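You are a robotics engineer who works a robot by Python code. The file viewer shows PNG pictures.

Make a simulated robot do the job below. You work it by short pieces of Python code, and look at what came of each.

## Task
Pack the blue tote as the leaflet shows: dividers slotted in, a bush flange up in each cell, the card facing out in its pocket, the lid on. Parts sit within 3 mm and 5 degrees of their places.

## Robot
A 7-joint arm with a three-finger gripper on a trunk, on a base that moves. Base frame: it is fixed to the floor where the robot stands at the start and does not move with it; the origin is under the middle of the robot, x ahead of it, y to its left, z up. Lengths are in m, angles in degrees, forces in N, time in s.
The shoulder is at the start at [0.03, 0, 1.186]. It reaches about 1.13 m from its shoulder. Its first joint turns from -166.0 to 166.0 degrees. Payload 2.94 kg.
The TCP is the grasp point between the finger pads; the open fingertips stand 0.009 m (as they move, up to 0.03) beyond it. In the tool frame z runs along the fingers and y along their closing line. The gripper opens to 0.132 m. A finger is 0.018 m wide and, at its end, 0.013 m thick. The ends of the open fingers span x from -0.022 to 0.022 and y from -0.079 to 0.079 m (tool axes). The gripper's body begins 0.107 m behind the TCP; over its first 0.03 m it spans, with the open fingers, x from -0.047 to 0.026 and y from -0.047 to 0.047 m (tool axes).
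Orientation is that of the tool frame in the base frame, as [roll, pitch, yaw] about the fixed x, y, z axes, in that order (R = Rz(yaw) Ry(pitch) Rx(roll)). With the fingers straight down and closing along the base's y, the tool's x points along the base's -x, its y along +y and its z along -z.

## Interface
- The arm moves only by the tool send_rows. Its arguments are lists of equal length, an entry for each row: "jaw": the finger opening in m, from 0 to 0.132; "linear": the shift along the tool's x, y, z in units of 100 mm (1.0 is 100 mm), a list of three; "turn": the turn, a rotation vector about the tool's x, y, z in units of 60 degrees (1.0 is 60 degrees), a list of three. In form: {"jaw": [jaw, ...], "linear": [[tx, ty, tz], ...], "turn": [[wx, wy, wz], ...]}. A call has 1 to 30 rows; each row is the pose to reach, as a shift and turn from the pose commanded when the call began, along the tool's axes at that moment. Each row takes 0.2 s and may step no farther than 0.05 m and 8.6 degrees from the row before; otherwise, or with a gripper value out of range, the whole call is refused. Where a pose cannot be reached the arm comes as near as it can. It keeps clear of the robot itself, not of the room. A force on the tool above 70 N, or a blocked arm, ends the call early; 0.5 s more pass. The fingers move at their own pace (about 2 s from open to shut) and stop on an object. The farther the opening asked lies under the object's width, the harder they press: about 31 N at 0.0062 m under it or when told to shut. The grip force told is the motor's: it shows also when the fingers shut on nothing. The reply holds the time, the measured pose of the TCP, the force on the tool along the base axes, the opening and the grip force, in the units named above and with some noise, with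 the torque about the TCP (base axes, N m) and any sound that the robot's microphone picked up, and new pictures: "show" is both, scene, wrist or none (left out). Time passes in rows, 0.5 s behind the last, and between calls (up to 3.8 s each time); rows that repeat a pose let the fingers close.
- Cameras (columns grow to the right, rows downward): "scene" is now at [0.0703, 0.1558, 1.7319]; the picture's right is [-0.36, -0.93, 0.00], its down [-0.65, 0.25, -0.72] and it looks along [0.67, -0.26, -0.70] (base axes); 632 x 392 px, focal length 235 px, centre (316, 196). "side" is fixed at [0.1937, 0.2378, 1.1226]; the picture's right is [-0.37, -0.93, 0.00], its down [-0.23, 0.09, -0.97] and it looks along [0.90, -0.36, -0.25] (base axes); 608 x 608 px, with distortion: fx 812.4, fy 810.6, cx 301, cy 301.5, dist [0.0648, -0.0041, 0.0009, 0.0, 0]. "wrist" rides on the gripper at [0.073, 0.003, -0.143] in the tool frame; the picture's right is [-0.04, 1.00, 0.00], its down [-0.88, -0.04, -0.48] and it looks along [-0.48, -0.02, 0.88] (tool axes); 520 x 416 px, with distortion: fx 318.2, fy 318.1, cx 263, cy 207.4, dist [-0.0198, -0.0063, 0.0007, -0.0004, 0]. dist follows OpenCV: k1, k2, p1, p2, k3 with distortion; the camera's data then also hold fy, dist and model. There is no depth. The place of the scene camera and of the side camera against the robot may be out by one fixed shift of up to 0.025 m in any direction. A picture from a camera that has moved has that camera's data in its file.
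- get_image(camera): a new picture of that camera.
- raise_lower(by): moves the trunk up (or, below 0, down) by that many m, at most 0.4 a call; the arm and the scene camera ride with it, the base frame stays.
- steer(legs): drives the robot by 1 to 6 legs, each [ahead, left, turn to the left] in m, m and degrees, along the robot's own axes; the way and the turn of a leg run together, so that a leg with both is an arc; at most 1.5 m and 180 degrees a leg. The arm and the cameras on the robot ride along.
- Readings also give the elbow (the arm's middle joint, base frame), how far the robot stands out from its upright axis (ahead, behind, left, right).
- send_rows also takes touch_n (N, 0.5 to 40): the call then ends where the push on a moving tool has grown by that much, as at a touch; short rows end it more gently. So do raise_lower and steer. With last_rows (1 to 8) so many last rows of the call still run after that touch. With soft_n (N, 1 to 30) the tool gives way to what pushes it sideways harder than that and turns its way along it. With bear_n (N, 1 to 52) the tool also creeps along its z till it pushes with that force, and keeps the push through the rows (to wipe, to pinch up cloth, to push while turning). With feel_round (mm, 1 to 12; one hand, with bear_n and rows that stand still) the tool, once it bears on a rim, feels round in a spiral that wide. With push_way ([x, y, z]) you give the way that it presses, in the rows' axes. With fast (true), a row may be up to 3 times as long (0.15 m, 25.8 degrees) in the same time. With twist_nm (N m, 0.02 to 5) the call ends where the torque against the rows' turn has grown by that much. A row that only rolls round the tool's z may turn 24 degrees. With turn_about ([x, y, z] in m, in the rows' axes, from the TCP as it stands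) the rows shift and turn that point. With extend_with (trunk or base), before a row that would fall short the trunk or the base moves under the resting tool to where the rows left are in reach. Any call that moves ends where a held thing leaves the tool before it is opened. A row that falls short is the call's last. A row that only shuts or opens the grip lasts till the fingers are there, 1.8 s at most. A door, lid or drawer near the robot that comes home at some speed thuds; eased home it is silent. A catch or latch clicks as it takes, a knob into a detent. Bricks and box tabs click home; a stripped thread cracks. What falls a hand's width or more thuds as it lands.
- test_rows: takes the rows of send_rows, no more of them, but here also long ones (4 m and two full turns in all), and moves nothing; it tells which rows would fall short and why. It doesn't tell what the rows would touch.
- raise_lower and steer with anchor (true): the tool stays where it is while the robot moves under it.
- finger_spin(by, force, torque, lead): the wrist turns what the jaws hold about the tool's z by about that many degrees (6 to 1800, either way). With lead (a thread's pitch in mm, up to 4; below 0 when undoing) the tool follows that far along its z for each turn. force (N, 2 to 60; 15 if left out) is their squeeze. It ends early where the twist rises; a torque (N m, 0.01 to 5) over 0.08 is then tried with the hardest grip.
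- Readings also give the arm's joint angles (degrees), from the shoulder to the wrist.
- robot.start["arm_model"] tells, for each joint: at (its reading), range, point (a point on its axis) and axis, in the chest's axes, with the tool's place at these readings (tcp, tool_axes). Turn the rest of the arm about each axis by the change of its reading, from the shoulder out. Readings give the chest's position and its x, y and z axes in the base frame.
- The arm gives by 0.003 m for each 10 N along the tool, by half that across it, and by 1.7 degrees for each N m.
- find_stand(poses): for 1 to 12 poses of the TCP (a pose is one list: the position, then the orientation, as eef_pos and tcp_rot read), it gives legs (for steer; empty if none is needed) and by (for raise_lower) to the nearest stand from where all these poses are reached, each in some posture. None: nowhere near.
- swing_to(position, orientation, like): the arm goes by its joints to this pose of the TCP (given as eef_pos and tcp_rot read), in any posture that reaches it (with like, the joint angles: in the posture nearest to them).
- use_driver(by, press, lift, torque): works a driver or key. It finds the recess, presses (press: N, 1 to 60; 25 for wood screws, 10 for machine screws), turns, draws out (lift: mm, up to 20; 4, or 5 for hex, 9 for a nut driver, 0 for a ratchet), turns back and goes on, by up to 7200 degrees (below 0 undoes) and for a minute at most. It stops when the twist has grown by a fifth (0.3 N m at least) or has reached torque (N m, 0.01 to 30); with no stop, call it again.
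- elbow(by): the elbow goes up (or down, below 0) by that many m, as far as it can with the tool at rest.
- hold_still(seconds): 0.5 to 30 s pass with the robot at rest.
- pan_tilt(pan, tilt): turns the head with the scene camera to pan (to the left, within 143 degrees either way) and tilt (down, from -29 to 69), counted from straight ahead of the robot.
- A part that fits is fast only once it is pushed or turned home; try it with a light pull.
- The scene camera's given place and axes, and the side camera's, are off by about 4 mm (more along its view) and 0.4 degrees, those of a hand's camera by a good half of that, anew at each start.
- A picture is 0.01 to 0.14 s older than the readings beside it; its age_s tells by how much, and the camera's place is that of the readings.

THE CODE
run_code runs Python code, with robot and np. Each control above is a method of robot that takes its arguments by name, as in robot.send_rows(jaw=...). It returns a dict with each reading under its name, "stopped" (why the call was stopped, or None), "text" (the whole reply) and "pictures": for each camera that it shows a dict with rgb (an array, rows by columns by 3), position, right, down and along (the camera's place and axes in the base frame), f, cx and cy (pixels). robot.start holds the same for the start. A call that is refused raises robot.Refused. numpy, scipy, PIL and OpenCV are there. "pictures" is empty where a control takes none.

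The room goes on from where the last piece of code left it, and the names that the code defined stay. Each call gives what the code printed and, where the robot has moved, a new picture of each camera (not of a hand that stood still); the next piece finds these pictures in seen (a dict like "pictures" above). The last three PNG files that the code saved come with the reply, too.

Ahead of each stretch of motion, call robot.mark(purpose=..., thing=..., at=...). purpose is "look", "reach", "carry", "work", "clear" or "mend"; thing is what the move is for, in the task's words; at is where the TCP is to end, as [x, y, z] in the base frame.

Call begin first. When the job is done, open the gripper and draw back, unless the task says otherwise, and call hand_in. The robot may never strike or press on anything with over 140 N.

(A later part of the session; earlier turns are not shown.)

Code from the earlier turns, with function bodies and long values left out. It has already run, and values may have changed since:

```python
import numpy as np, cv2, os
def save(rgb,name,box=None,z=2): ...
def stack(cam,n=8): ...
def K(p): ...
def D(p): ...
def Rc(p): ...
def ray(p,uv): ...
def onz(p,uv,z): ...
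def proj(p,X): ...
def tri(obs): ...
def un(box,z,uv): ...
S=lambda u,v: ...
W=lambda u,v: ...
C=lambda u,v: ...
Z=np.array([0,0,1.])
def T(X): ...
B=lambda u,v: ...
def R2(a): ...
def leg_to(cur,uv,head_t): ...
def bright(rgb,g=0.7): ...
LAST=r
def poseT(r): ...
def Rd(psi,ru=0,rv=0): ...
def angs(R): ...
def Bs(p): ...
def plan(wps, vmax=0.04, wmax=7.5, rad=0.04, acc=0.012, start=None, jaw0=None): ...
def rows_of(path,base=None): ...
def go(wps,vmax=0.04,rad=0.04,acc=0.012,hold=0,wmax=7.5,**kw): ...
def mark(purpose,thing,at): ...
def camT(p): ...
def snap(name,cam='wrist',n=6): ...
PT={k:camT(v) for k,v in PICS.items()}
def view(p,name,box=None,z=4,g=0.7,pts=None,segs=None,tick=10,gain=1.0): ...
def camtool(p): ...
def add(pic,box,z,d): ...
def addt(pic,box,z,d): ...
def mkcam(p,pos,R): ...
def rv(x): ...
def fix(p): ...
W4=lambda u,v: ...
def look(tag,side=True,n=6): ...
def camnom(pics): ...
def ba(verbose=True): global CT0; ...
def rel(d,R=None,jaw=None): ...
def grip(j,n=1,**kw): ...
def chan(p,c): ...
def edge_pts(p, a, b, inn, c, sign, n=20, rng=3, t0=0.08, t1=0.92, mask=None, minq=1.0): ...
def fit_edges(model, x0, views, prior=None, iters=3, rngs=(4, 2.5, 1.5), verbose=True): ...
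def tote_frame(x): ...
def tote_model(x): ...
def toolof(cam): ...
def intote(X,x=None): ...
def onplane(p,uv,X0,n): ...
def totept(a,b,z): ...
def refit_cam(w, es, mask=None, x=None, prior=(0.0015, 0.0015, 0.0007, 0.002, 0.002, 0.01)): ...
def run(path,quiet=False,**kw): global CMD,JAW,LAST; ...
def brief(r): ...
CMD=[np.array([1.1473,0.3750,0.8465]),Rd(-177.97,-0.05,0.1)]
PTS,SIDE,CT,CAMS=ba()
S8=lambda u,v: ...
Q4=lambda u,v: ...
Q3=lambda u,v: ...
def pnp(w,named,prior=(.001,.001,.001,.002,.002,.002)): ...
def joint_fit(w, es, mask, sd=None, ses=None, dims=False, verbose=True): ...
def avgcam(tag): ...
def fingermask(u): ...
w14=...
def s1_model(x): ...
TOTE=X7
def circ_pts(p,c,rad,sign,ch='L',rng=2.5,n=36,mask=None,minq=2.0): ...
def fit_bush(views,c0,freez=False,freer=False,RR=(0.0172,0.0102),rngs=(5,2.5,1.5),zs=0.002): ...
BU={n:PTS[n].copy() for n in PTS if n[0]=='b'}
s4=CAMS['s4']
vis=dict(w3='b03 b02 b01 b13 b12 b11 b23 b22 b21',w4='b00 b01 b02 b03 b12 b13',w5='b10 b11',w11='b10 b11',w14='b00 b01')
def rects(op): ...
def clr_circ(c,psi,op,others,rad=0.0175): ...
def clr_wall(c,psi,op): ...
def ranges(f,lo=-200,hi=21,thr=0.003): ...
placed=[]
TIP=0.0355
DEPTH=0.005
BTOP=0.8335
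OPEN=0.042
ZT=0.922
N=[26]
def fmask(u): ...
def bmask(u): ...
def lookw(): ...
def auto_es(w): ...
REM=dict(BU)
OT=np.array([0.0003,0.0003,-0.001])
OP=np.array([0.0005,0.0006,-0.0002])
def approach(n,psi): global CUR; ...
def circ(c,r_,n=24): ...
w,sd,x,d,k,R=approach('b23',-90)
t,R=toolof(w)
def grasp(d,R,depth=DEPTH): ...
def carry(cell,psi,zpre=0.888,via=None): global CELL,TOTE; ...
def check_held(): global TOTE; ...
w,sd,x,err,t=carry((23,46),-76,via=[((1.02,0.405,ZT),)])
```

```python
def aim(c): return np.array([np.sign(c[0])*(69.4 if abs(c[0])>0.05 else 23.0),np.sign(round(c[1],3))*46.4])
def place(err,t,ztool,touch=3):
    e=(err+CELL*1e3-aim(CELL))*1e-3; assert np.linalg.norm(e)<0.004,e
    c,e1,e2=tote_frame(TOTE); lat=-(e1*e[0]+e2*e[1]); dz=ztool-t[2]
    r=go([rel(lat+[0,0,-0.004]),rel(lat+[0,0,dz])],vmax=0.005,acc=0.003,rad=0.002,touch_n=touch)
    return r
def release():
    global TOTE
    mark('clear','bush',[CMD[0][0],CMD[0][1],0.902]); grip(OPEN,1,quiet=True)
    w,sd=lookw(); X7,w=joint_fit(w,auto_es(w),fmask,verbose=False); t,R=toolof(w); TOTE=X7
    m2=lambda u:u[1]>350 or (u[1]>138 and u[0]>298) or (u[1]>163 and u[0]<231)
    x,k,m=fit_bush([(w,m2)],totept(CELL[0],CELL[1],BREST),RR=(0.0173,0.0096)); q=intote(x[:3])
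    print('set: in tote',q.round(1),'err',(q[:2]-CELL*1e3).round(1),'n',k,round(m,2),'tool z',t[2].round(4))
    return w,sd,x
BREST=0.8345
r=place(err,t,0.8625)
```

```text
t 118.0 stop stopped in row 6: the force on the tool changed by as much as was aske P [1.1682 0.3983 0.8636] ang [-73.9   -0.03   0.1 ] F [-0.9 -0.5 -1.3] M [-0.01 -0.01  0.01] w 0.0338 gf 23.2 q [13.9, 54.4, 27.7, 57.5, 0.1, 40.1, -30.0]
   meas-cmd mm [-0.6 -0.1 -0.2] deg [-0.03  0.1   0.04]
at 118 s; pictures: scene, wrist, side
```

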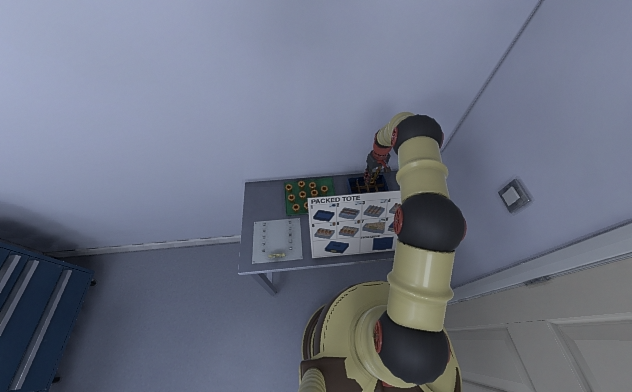

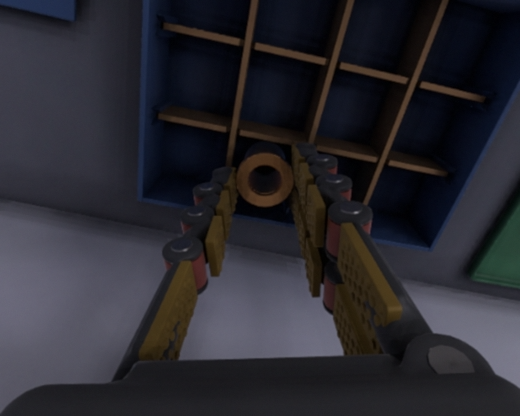

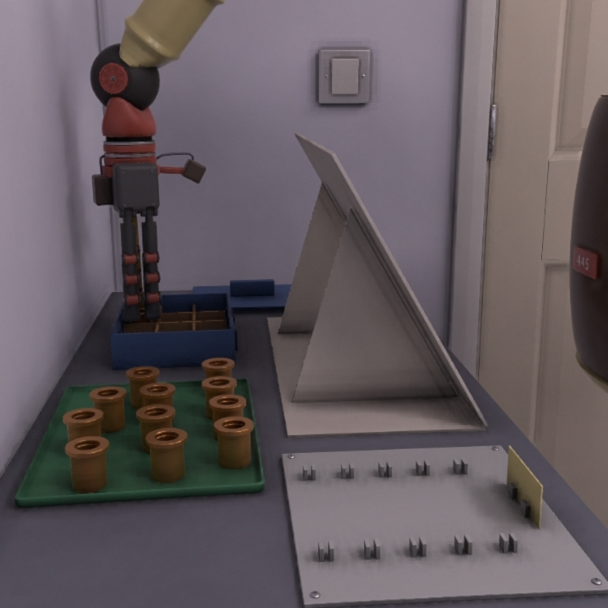

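```python
BREST=0.8333
w1,sd,x1=release()
for n in('b13','b22','b12'): print(n,ranges(lambda p:clr_circ(REM[n],p,OPEN,[REM[m] for m in REM if m!=n])))
w,sd,x,d,k,R=approach('b13',-72)
grasp(d,R)
w,sd,x,err,t=carry((69,46),-85)
view(w1,'a.png',(130,60,400,300),4,g=0.55,segs=circ(x1[:3],x1[3])+circ(x1[:3],x1[4]))
view(w,'b.png',(100,0,520,300),3.5,g=0.6,tick=20,segs=circ(x[:3],x[3])+circ(x[:3],x[4])+[v[:2] for v in tote_model(TOTE).values()])
```

```text
tote [1.1477 0.3523 0.0379 0.8378 0.1912 0.1449 0.0029] 2.17 cam shift [-0. -0. -0.] [0.01 0.04 0.  ]
set: in tote [22.4 46.7 -4.5] err [-0.6  0.7] n 72 0.15 tool z 0.8641
b13 [(-200, -120, -189, np.float64(21.7)), (-79, -60, -70, np.float64(3.8)), (-19, 20, 19, np.float64(21.0))]
b22 [(-118, -90, -104, np.float64(4.7))]
b12 [(-105, -89, -98, np.float64(5.3)), (-79, -68, -70, np.float64(3.8)), (-40, -33, -36, np.float64(5.3))]
b13 finger room mm 3.8
t 122.1 stop  P [0.9265 0.3722 0.8776] ang [-72.2   -0.06  -0.13] F [ 0.6 -0.1  0.3] M [ 0.02 -0.    0.02] w 0.0418 gf 0.0 q [-6.1, 46.6, 32.0, 65.8, -0.2, 35.2, -11.5]
   meas-cmd mm [-0.2  0.9 -0.4] deg [-0.06 -0.13 -0.2 ]
bush from tool mm [ -1.8   0.1 -44.1] n 63 med 0.11 moved [-1.6  1.  -0. ]
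t 124.9 stop  P [0.9261 0.3727 0.8637] ang [-72.2   -0.13  -0.25] F [-0.3  0.   0.2] M [-0.01  0.04  0.02] w 0.0338 gf 24.0 q [-6.3, 48.2, 32.0, 64.8, -0.4, 34.8, -11.2]
    ['mean force: [-0.12, 0.04, -0.08]']
   meas-cmd mm [ 1.3  1.3 -0.7] deg [-0.13 -0.25 -0.2 ]
t 128.4 stop  P [1.2141 0.3996 0.8883] ang [-82.8    0.12  -0.19] F [ 0.2 -0.3 -1.2] M [-0.01  0.02 -0.07] w 0.0338 gf 23.8 q [17.2, 53.7, 26.4, 56.9, -0.1, 42.5, -24.3]
   meas-cmd mm [-0.3 -0.7  0.1] deg [ 0.12 -0.19  0.03]
tote [1.1478 0.3523 0.0361 0.8378 0.1912 0.1449 0.0029] 2.07 cam shift [-0.   0.  -0.2] [-0. -0.  0.]
in hand [ 0.1  0.2 30.5] n 62 0.2 | in tote [68.  45.5 -0.7] err [-1.  -0.5] tool z 0.8877
at 128 s; pictures: scene, wrist, side, a.png, b.png
```

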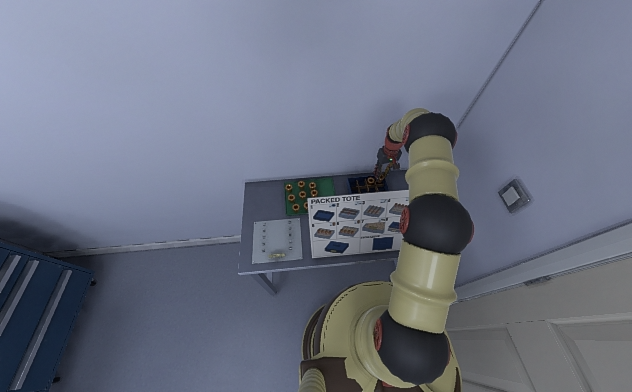

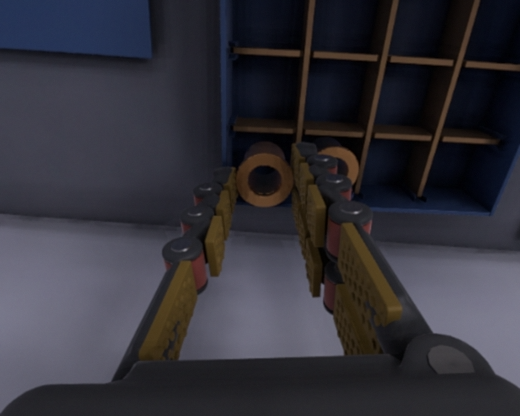

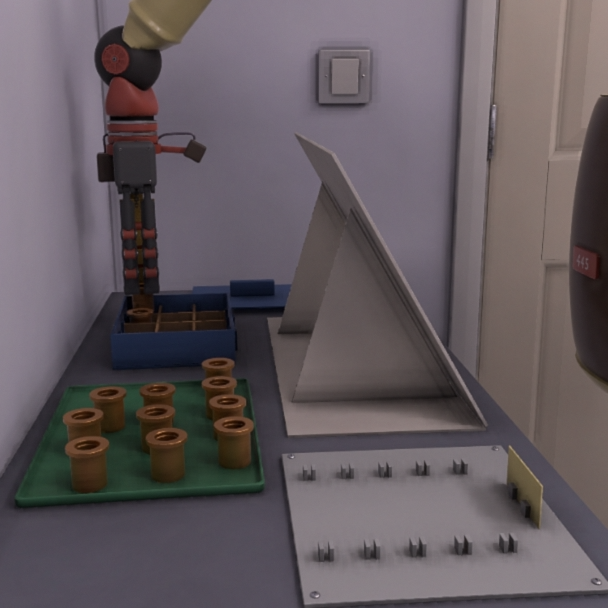

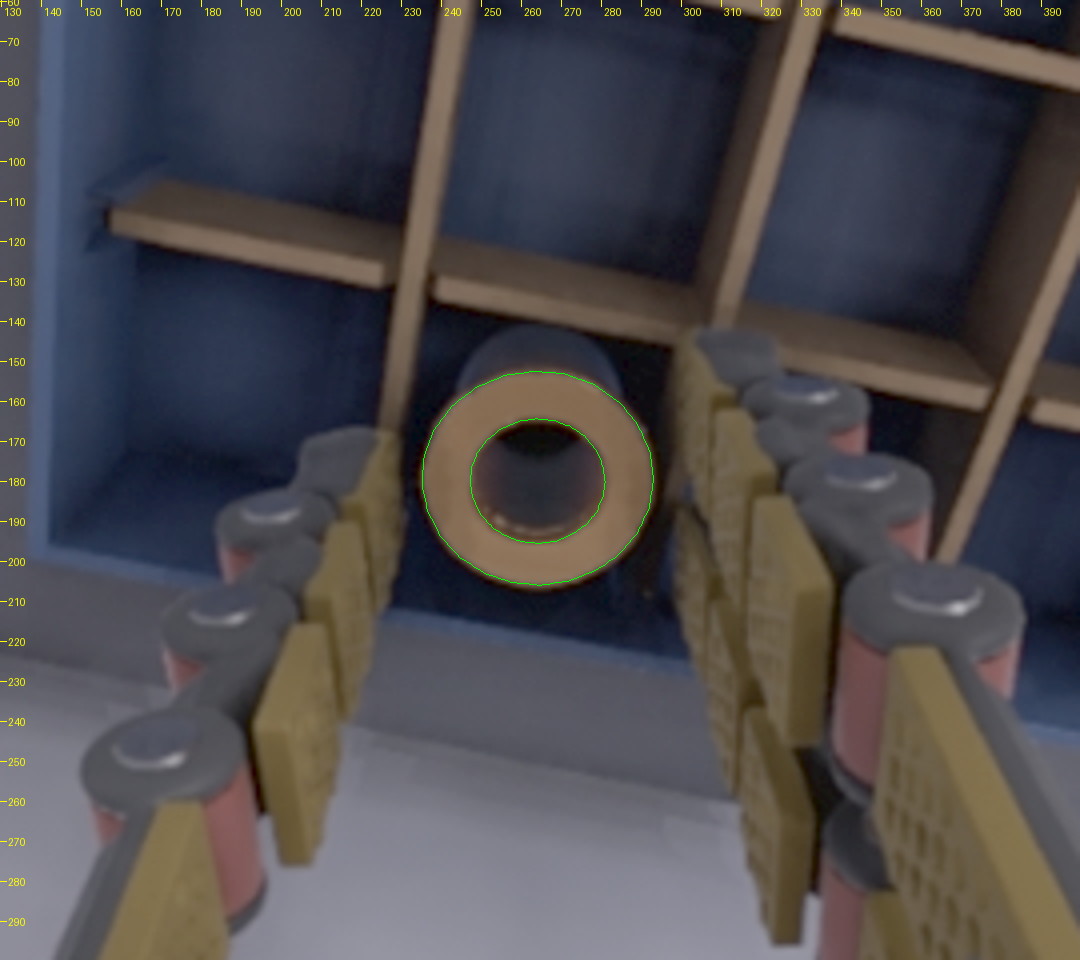

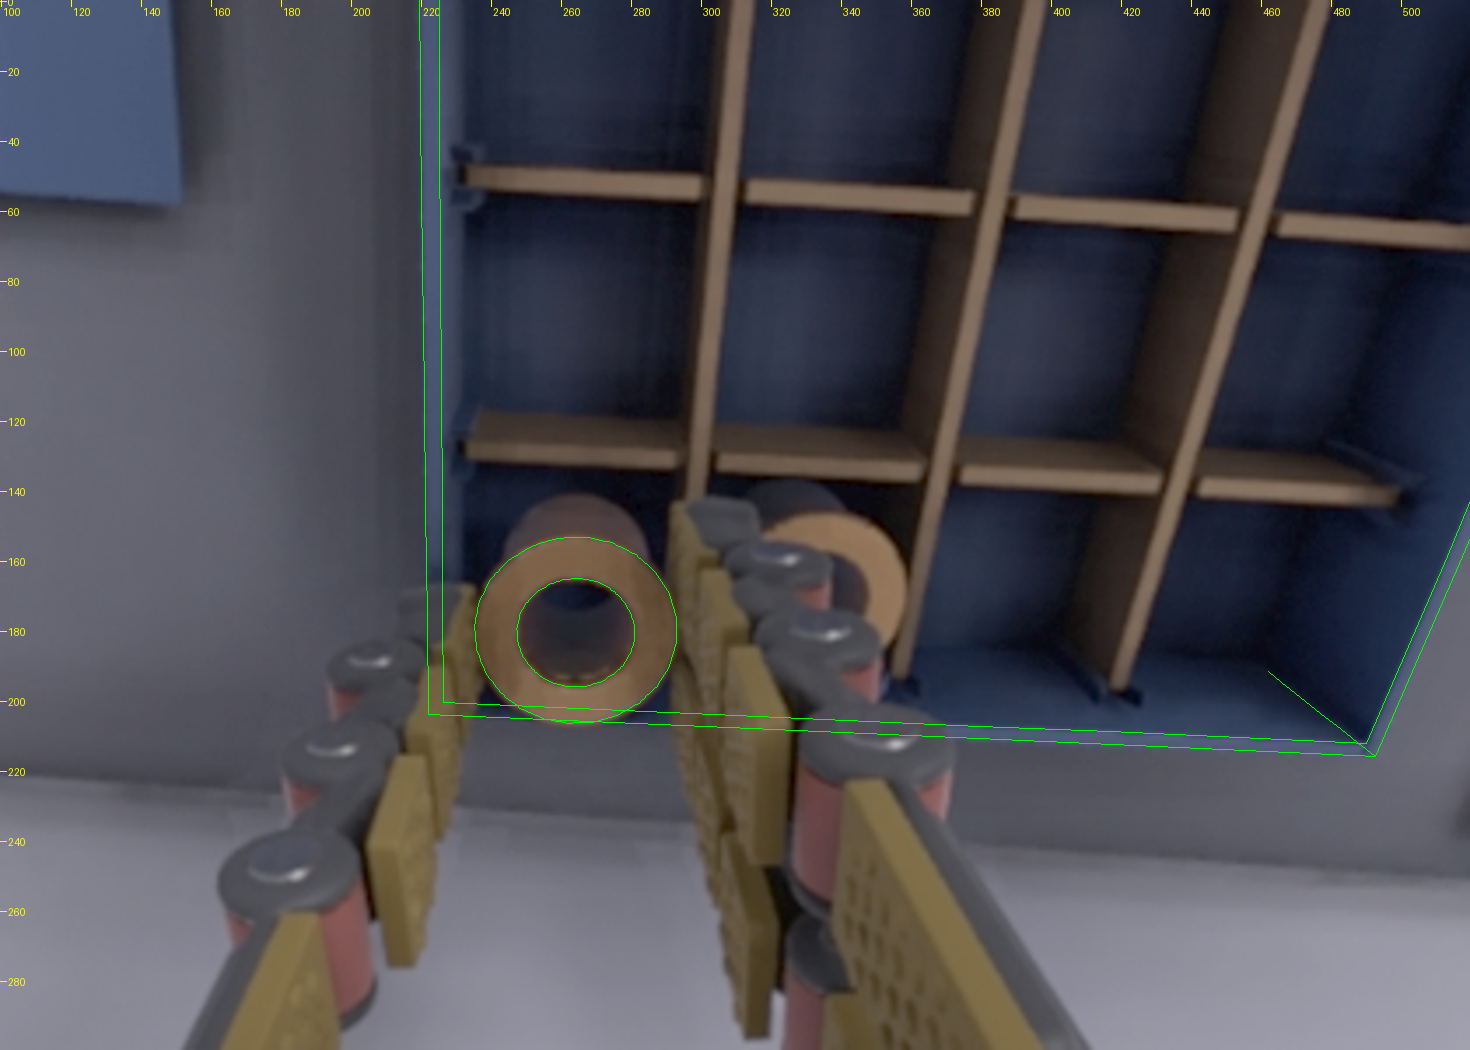

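```python
r=place(err,t,0.8748)
assert not r['stopped']
w1,sd,x1=release(); brief(LAST)
view(w1,'a.png',(130,60,400,300),4,g=0.55,segs=circ(x1[:3],x1[3])+circ(x1[:3],x1[4])); view(sd,'b.png',(95,250,250,380),8,g=0.5)
```

```text
t 129.7 stop  P [1.2148 0.4012 0.8759] ang [-82.8    0.12  -0.19] F [-0.  -0.2 -1.4] M [0.02 0.01 0.  ] w 0.0338 gf 23.8 q [17.3, 55.3, 26.2, 55.7, 0.0, 42.3, -24.4]
   meas-cmd mm [-0.9 -0.1  0.6] deg [ 0.12 -0.19  0.03]
tote [1.1471 0.3517 0.0373 0.8378 0.1912 0.1449 0.0029] 2.14 cam shift [ 0.   0.  -0.2] [-0.   -0.01 -0.  ]
set: in tote [69.4 45.1 -4.5] err [ 0.4 -0.9] n 72 0.11 tool z 0.8754
t 130.7 stop  P [1.215  0.4016 0.8756] ang [-82.8    0.01  -0.1 ] F [-0.7 -0.6  0.2] M [ 0.02 -0.02  0.  ] w 0.0419 gf 0.0 q [17.3, 55.4, 26.1, 55.6, 0.0, 42.5, -24.4]
    ['mean force: [0.03, 0.39, -0.53]']
at 131 s; pictures: scene, wrist, side, a.png, b.png
```

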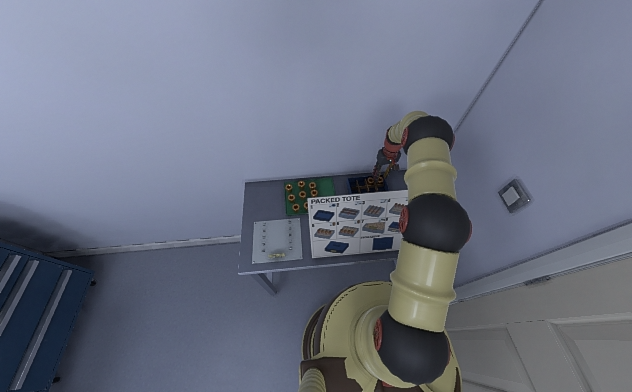

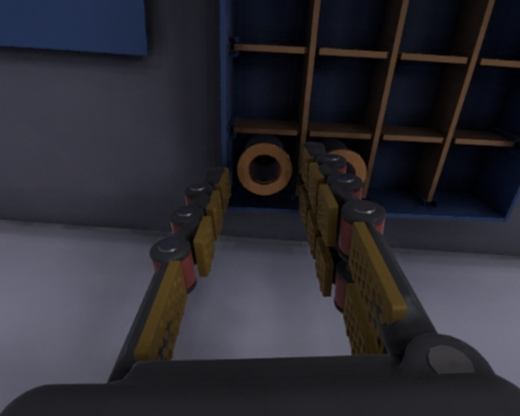

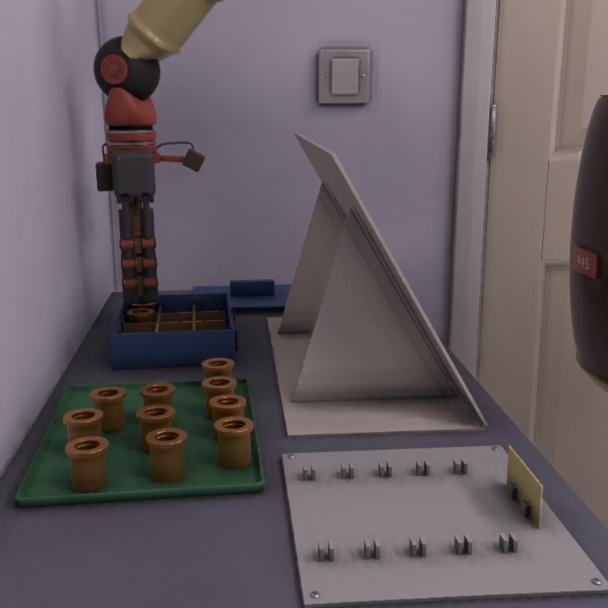

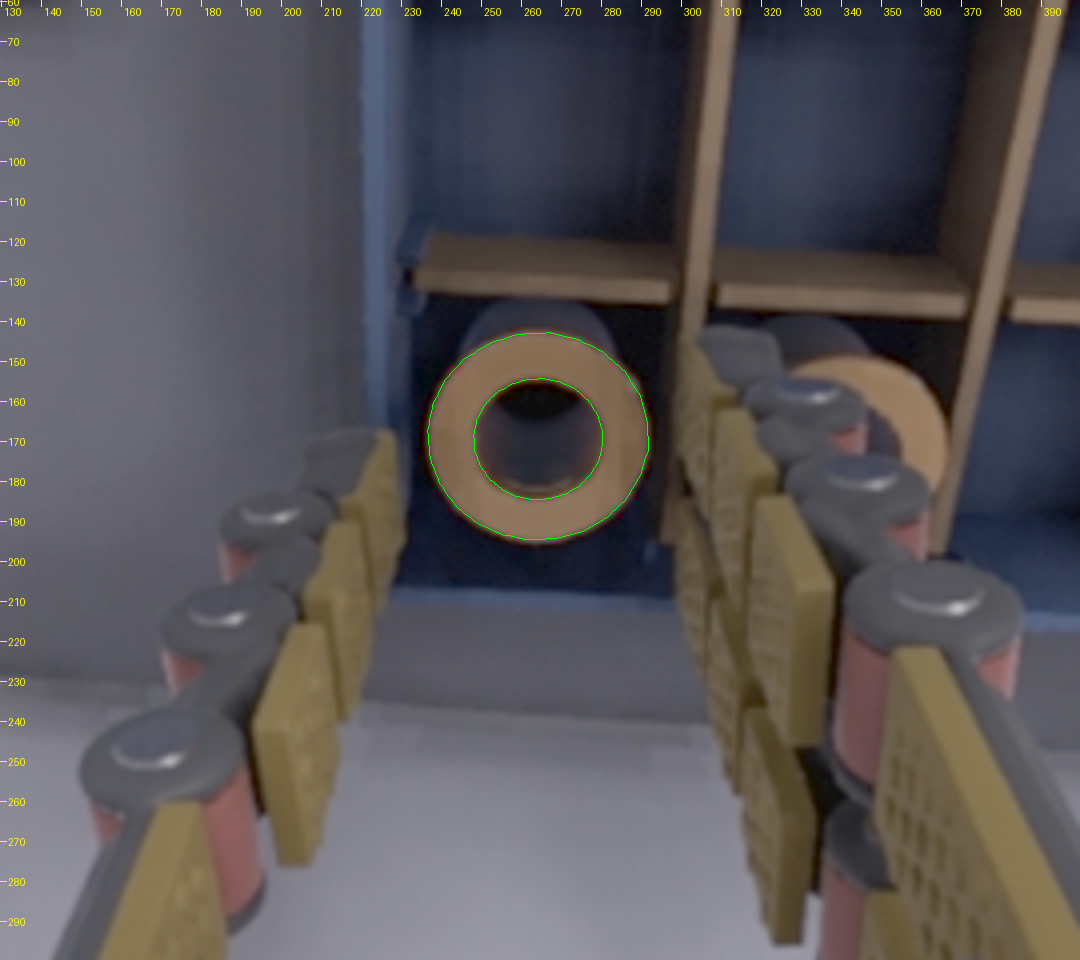

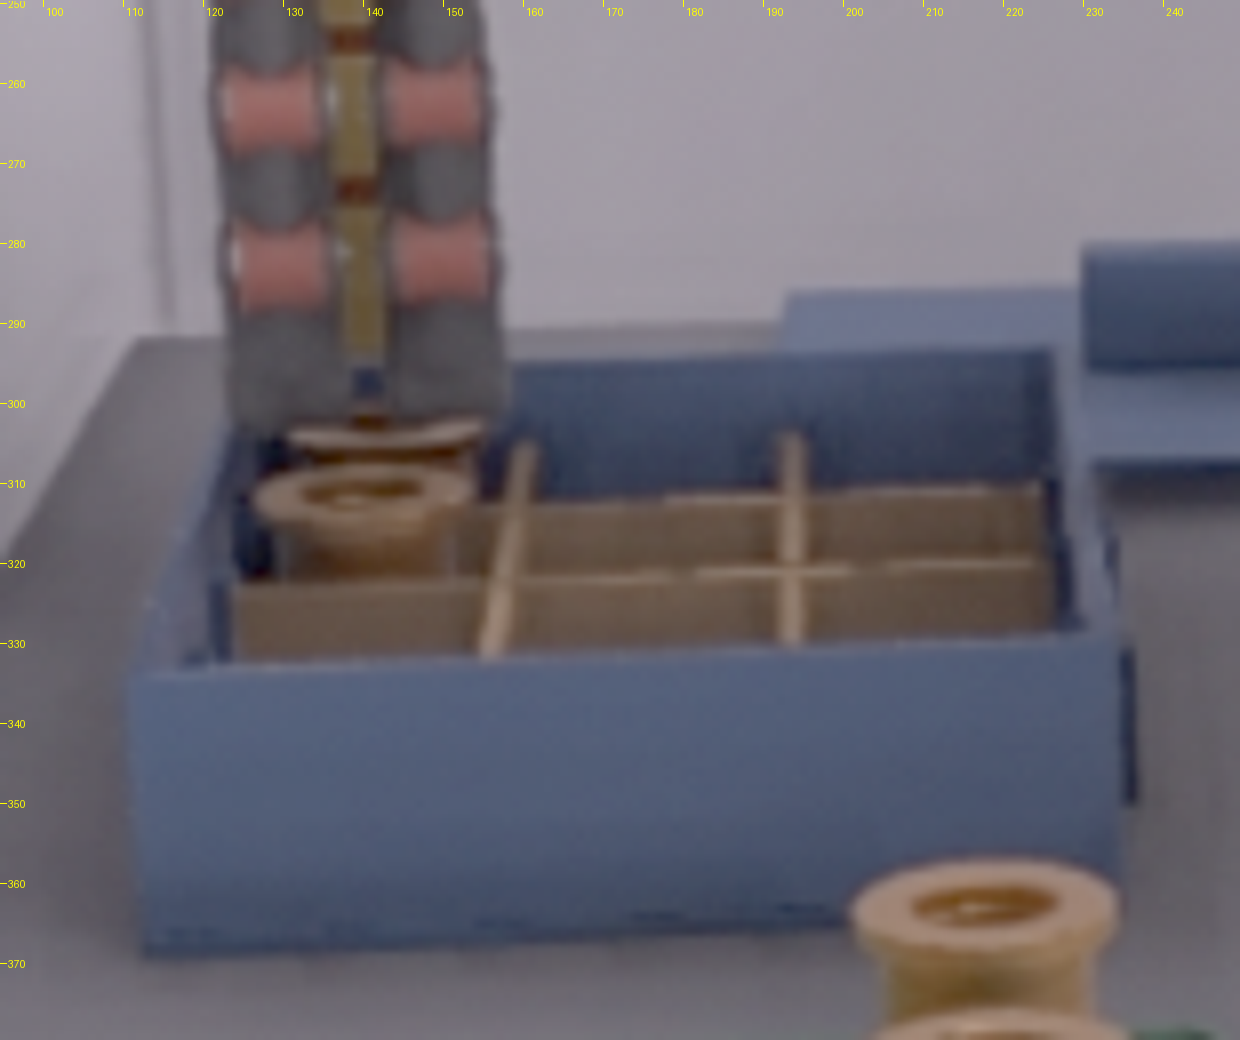

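```python
def aim(c): return np.array([np.sign(c[0])*(69.2 if abs(c[0])>0.05 else 23.0),np.sign(round(c[1],3))*46.3])
def do_bush(n,psi_pick,cell,psi_place,ztool,via=None,full=False):
    w,sd,x,d,k,R=approach(n,psi_pick); assert k>40
    grasp(d,R)
    w,sd,x,err,t=carry(cell,psi_place,via=via)
    r=place(err,t,ztool)
    if r['stopped'] and not (full and poseT(r)[0][2]<0.8665): raise RuntimeError('early touch')
    w1,sd,x1=release()
    view(w1,'a.png',None,2.5,g=0.55,tick=20,segs=circ(x1[:3],x1[3])+circ(x1[:3],x1[4])+[v[:2] for v in tote_model(TOTE).values()])
do_bush('b22',-104,(-23,46),-76,0.8703)
```

```text
b22 finger room mm 4.7
t 134.4 stop  P [0.8693 0.4001 0.8765] ang [-103.8    -0.02   -0.1 ] F [0.3 0.1 0.2] M [0.01 0.01 0.01] w 0.0419 gf 0.0 q [-10.5, 51.6, 28.6, 59.9, 0.0, 39.5, 24.4]
   meas-cmd mm [ 0.7  2.  -1.5] deg [-0.02 -0.1   0.2 ]
bush from tool mm [ -0.5  -0.4 -43.6] n 67 med 0.1 moved [ 0.4  0.9 -0.1]
t 136.6 stop  P [0.8699 0.3976 0.8653] ang [-103.8    -0.14   -0.17] F [-0.4 -0.3 -0.5] M [-0.02 -0.01  0.01] w 0.0336 gf 23.9 q [-10.6, 53.0, 28.6, 59.1, -0.2, 39.2, 24.6]
    ['mean force: [-0.11, -0.01, -0.01]']
   meas-cmd mm [ 1.9 -0.2  0.4] deg [-0.15 -0.17  0.2 ]
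t 139.5 stop  P [1.123  0.3972 0.8886] ang [-73.7    0.02  -0.41] F [ 0.6  1.1 -0.4] M [-0.03  0.02  0.  ] w 0.0336 gf 23.2 q [10.2, 49.8, 28.9, 61.4, -0.5, 39.5, -25.9]
   meas-cmd mm [1.1 1.  0.4] deg [ 0.02 -0.41  0.16]
tote [1.1482 0.3522 0.037  0.8378 0.1912 0.1449 0.0029] 2.12 cam shift [-0.  -0.   0.6] [-0.01  0.    0.  ]
in hand [ 0.   0.1 30.5] n 60 0.1 | in tote [-22.9  45.3   0.6] err [ 0.1 -0.7] tool z 0.8889
t 141.4 stop  P [1.1229 0.3991 0.8696] ang [-73.9   -0.01  -0.32] F [-0.   0.4 -1. ] M [-0.02 -0.01 -0.01] w 0.0336 gf 23.5 q [10.1, 52.0, 28.8, 60.0, -0.5, 38.8, -25.8]
   meas-cmd mm [1.1 1.9 0. ] deg [-0.01 -0.32 -0.04]
tote [1.1485 0.3519 0.0352 0.8378 0.1912 0.1449 0.0029] 2.02 cam shift [-0.   0.  -0.3] [-0.    0.01  0.  ]
set: in tote [-23.7  43.5  -4.5] err [-0.7 -2.5] n 71 0.11 tool z 0.8699
at 142 s; pictures: scene, wrist, side, a.png
```

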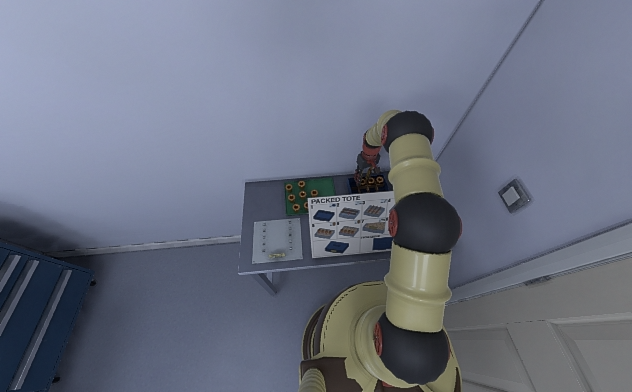

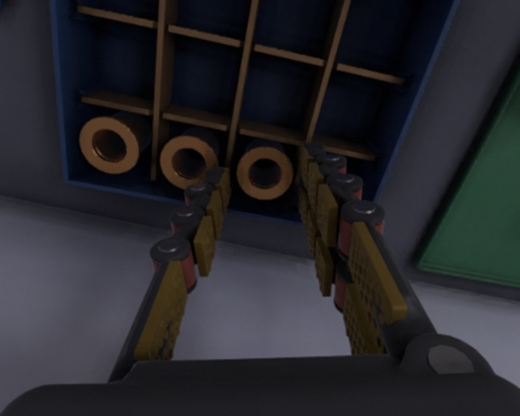

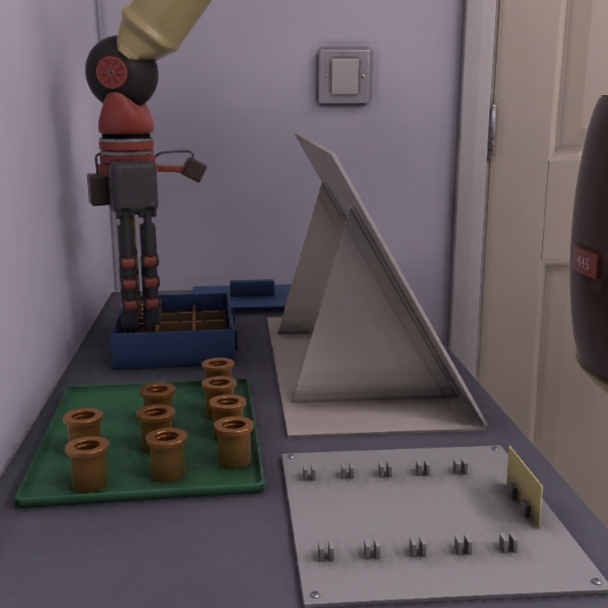

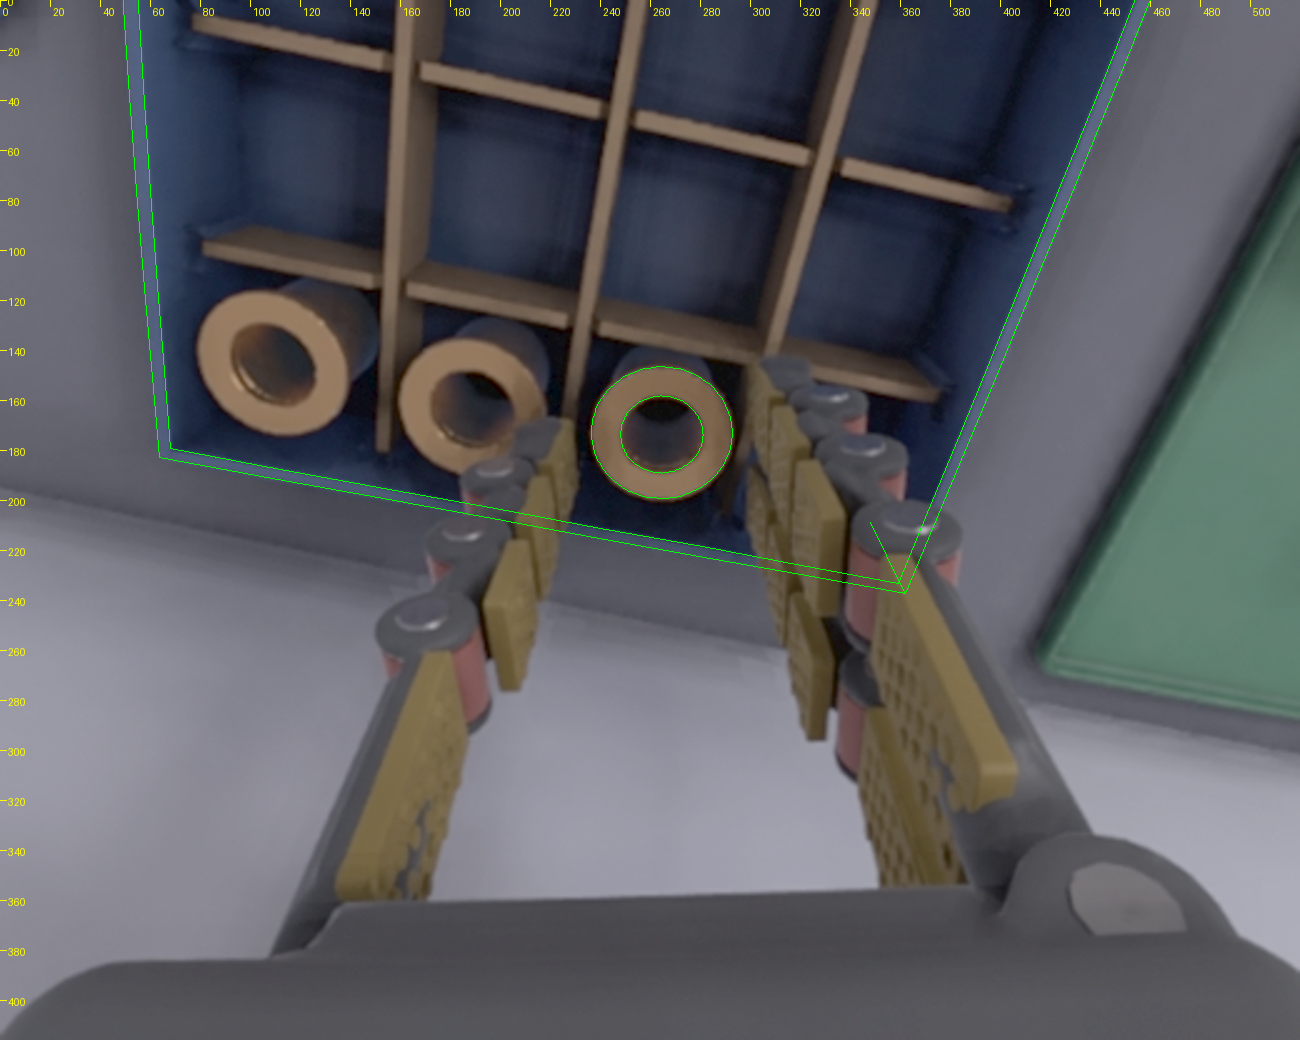

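```python
_tm=tote_model
def tote_model(x):
    M=_tm(x); c,e1,e2=tote_frame(x); c=c+Z*(-0.0135)
    for i,b in enumerate((-0.023,0.023)):
        for sg in(-1,1): M[f'L{i}{sg}']=(c+e2*(b+sg*.0015)-e1*.092,c+e2*(b+sg*.0015)+e1*.092,-sg*e2)
    for i,a in enumerate((-0.046,0,0.046)):
        for sg in(-1,1): M[f'S{i}{sg}']=(c+e1*(a+sg*.0015)-e2*.069,c+e1*(a+sg*.0015)+e2*.069,-sg*e1)
    return M
def grid_es(): return [(f'L{i}{sg}','L',1,0.04,0.96) for i in range(2) for sg in(-1,1)]+[(f'S{i}{sg}','L',1,0.05,0.95) for i in range(3) for sg in(-1,1)]
def survey(tag,cells,grid=True,mask=fmask,show=False):
    w=avgcam(tag); X7,w=joint_fit(w,auto_es(w)+(grid_es() if grid else []),mask,verbose=show); t,R=toolof(w); out={}
    m2=lambda u:u[1]>350 or (u[1]>138 and 298<u[0]<322+(u[1]-138)*0.8) or (u[1]>163 and 200-(u[1]-163)*0.7<u[0]<231)
    c,e1,e2=tote_frame(X7)
    for cell in cells:
        X=c+e1*cell[0]*1e-3+e2*cell[1]*1e-3; X[2]=BREST
        x,k,m=fit_bush([(w,m2)],X,RR=(0.0173,0.0096)); q=intote(x[:3],X7); print('  ',cell,'err',(q[:2]-cell).round(1),'n',k,round(m,2)); out[cell]=x
    print('   tool in tote',intote(t,X7).round(1))
    return w,X7,out
tag=str(N[0]-1)
w,X7,o=survey(tag,[(69,46),(23,46),(-23,46)],show=True)
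w,X7,o=survey(tag,[(69,46),(23,46),(-23,46)],grid=False)
w_,X7_,o=survey(str(N[0]-4),[(69,46),(23,46)])
w_,X7_,o=survey(str(N[0]-7),[(23,46)])
w_,X7_,o=survey(str(N[0]-2),[(69,46),(23,46)])
view(w,'a.png',(60,80,380,250),5,g=0.55,segs=[v[:2] for v in tote_model(X7).values()])
```

```text
[(0, 'on', 18, -0.01, 0.08), (0, 'in', 19, 0.1, 0.07), (0, 'on', 14, -0.2, 0.08), (0, 'in', 16, 0.0, 0.29), (0, 'of', 7, -0.1, 0.06), (0, 'if', 8, -0.1, 0.1), (0, 'of', 20, -0.0, 0.1), (0, 'if', 20, -0.0, 0.12), (0, 'ol', 13, 0.3, 0.05), (0, 'il', 13, 0.2, 0.11), (0, 'L0-1', 19, 0.7, 0.15), (0, 'L01', 20, 0.1, 0.11), (0, 'L1-1', 18, -0.1, 0.12), (0, 'L11', 15, 0.4, 0.19), (0, 'S0-1', 11, 0.2, 0.12), (0, 'S01', 11, 0.4, 0.09), (0, 'S1-1', 11, 0.5, 0.2), (0, 'S11', 11, 0.4, 0.18), (0, 'S2-1', 15, 0.1, 0.09), (0, 'S21', 15, 0.3, 0.17)]
tote [1.1485 0.3515 0.0368 0.8378 0.1912 0.1449 0.0029] 2.11 cam shift [ 0.   0.  -0.4] [-0.03  0.03 -0.  ]
   (69, 46) err [ 0.7 -0.8] n 69 0.19
   (23, 46) err [-0.4  0.7] n 38 0.4
   (-23, 46) err [-0.6 -2.2] n 71 0.1
   tool in tote [-23.9  46.2  31.9]
tote [1.1485 0.3519 0.0352 0.8378 0.1912 0.1449 0.0029] 2.01 cam shift [-0.   0.  -0.3] [-0.    0.01  0.  ]
   (69, 46) err [ 0.7 -0.9] n 70 0.18
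   (23, 46) err [-0.4  0.5] n 35 0.4
   (-23, 46) err [-0.7 -2.5] n 72 0.11
   tool in tote [-24.   45.8  32. ]
tote [1.1473 0.3514 0.0365 0.8378 0.1912 0.1449 0.0029] 2.09 cam shift [ 0.   0.  -0.2] [-0.03 -0.01 -0.  ]
   (69, 46) err [ 0.3 -0.7] n 72 0.1
   (23, 46) err [-1.7  0.8] n 12 0.25
   tool in tote [69.3 48.  37.5]
tote [1.1479 0.3521 0.0379 0.8378 0.1912 0.1449 0.0029] 2.17 cam shift [ 0. -0.  0.] [-0.    0.02 -0.  ]
   (23, 46) err [-0.7  0.9] n 72 0.18
   tool in tote [22.1 47.3 26.3]
tote [1.1482 0.3519 0.0382 0.8378 0.1912 0.1449 0.0029] 2.19 cam shift [0.  0.  0.5] [-0.03  0.02 -0.  ]
   (69, 46) err [ 0.7 -0.8] n 72 0.12
   (23, 46) err [-0.5  0.7] n 57 0.1
   tool in tote [-23.   45.7  51. ]
at 142 s; pictures: a.png
```

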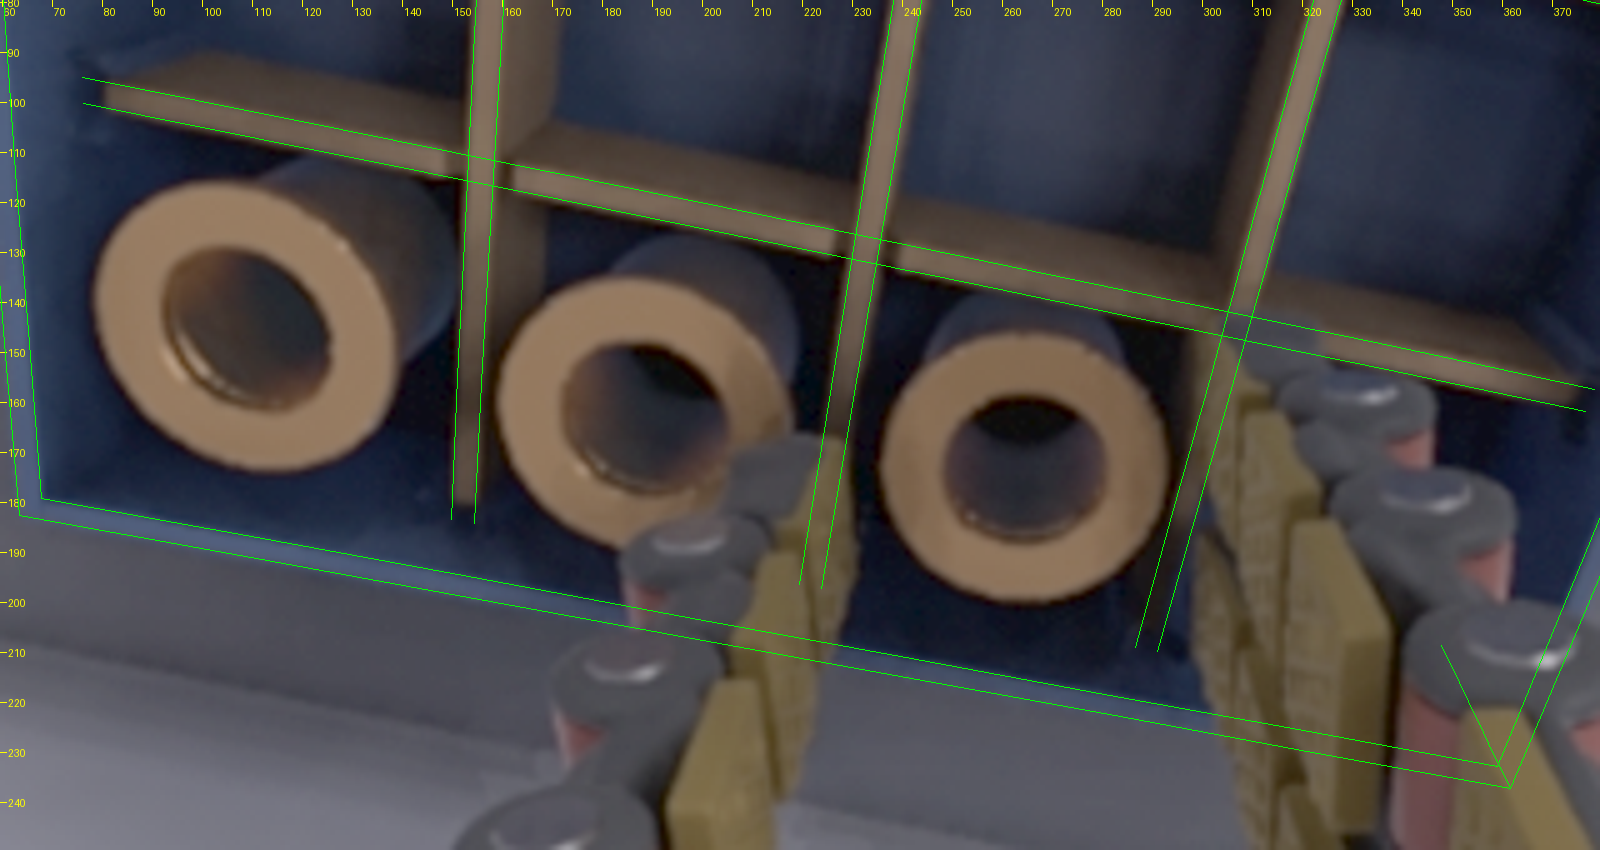

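```python
def check_held():
    global TOTE
    w,sd=lookw(); X7,w=joint_fit(w,auto_es(w)+grid_es(),fmask,verbose=False); t,R=toolof(w)
    x,k,m=fit_bush([(w,bmask)],t+R[:,2]*(TIP-DEPTH),RR=(0.0173,0.0096)); TOTE=X7
    inh=R.T@(x[:3]-t); q=intote(x[:3]+R[:,2]*0.02); err=q[:2]-CELL*1e3
    print('in hand',(inh*1e3).round(1),'n',k,round(m,2),'| in tote',q.round(1),'err',err.round(1),'tool z',t[2].round(4))
    return w,sd,x,err,t
KV=0.056
def kick(psi,ztool):
    h=max(ztool-0.8637,0); d=KV*np.sqrt(2*h/9.81)*1e3+0.3
    return d*np.array([np.cos(np.radians(psi)),np.sin(np.radians(psi))])
def do_bush(n,psi_pick,cell,psi_place,ztool,via=None,full=False):
    global TOTE,CELL
    w,sd,x,d,k,R=approach(n,psi_pick); assert k>40
    grasp(d,R)
    kk=kick(psi_place,ztool); cell=np.array(cell,float)
    w,sd,x,err,t=carry(cell-kk,psi_place,via=via)
    want=aim(cell*1e-3)-kk
    def lat(err):
        e=(err+CELL*1e3-want)*1e-3; assert np.linalg.norm(e)<0.004,e
        c,e1,e2=tote_frame(TOTE); return -(e1*e[0]+e2*e[1])
    l=lat(err); r=go([rel(l+[0,0,-0.004]),rel(l+[0,0,ztool-t[2]])],vmax=0.005,acc=0.003,rad=0.002,touch_n=3,quiet=True)
    if r['stopped'] and not (full and poseT(r)[0][2]<0.8665): brief(r); raise RuntimeError('early touch')
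    w,sd,x,err,t=check_held(); l=lat(err); held=err+CELL*1e3
    if not full and np.linalg.norm(l)>0.0011:
        print('trim',(l*1e3).round(1)); go([rel(l)],vmax=0.003,acc=0.003,quiet=True); w,sd,x,err,t=check_held(); held=err+CELL*1e3
    CELL=cell*1e-3; mark('clear','bush',[CMD[0][0],CMD[0][1],0.902]); grip(OPEN,1,quiet=True)
    lookw(); DONE.append(tuple(int(v) for v in cell))
    w,X7,o=survey(str(N[0]-1),[DONE[-1]]); TOTE=X7; x1=o[DONE[-1]]
    mv=intote(x1[:3])[:2]-held; a=np.radians(psi_place); print('moved on release: along tool x %.1f, across %.1f; expected %.1f'%(mv@[np.cos(a),np.sin(a)],mv@[np.sin(a),-np.cos(a)],np.linalg.norm(kk)))
    view(w,'a.png',None,2.5,g=0.55,tick=20,segs=circ(x1[:3],x1[3])+circ(x1[:3],x1[4])+[v[:2] for v in _tm(TOTE).values()])
DONE=[(23,46),(69,46),(-23,46)]
do_bush('b03',-178,(-69,46),-180,0.8746)
```

```text
b03 finger room mm 25.0
t 147.0 stop  P [0.9463 0.2939 0.8769] ang [-178.1   -0.1   -0.1] F [ 1.  -0.2 -0.3] M [-0.02  0.02  0.04] w 0.0418 gf 0.0 q [-5.0, 37.2, 38.5, 77.4, -0.1, 26.7, 93.3]
   meas-cmd mm [-0.6 -0.6 -1.1] deg [-0.1 -0.1 -0.1]
bush from tool mm [  0.3  -0.5 -43.4] n 68 med 0.2 moved [-0.6 -1.4  0. ]
t 149.5 stop  P [0.9467 0.295  0.8656] ang [-178.1    -0.19   -0.21] F [-0.1  0.3  0. ] M [-0.03 -0.01  0.01] w 0.0338 gf 24.3 q [-5.0, 38.5, 38.7, 76.6, -0.4, 26.1, 93.6]
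    ['mean force: [-0.21, 0.0, 0.19]']
   meas-cmd mm [-0.4  0.8  0.5] deg [-0.19 -0.21 -0.1 ]
t 152.3 stop  P [1.0802 0.3958 0.8882] ang [-178.1    -0.19   -0.21] F [ 0.3 -0.4 -0.3] M [-0.01 -0.02 -0.03] w 0.0338 gf 24.2 q [6.7, 49.0, 29.6, 62.2, -0.3, 39.0, 81.7]
   meas-cmd mm [-0.2  0.9  0. ] deg [-0.19 -0.21 -0.12]
tote [1.1499 0.3507 0.0378 0.8378 0.1912 0.1449 0.0029] 2.17 cam shift [-0.   0.   0.4] [-0.   -0.02 -0.  ]
in hand [ 0.4  0.3 30.5] n 58 0.11 | in tote [-68.1  48.2   0.7] err [-2.   2.2] tool z 0.889
tote [1.15   0.3507 0.0367 0.8378 0.1912 0.1449 0.0029] 2.1 cam shift [-0.   0.   0.9] [-0.01 -0.02  0.  ]
in hand [ 0.4  0.2 30.5] n 58 0.11 | in tote [-66.6  45.7 -13.4] err [-0.5 -0.3] tool z 0.8749
tote [1.1501 0.3507 0.0365 0.8378 0.1912 0.1449 0.0029] 2.09 cam shift [-0.   0.   1.1] [-0.01 -0.02  0.  ]
   (-69, 46) err [ 1.5 -1.1] n 72 0.1
   tool in tote [-65.9  45.9  36.9]
moved on release: along tool x 1.0, across -0.8; expected 2.9
at 154 s; pictures: scene, wrist, side, a.png
```

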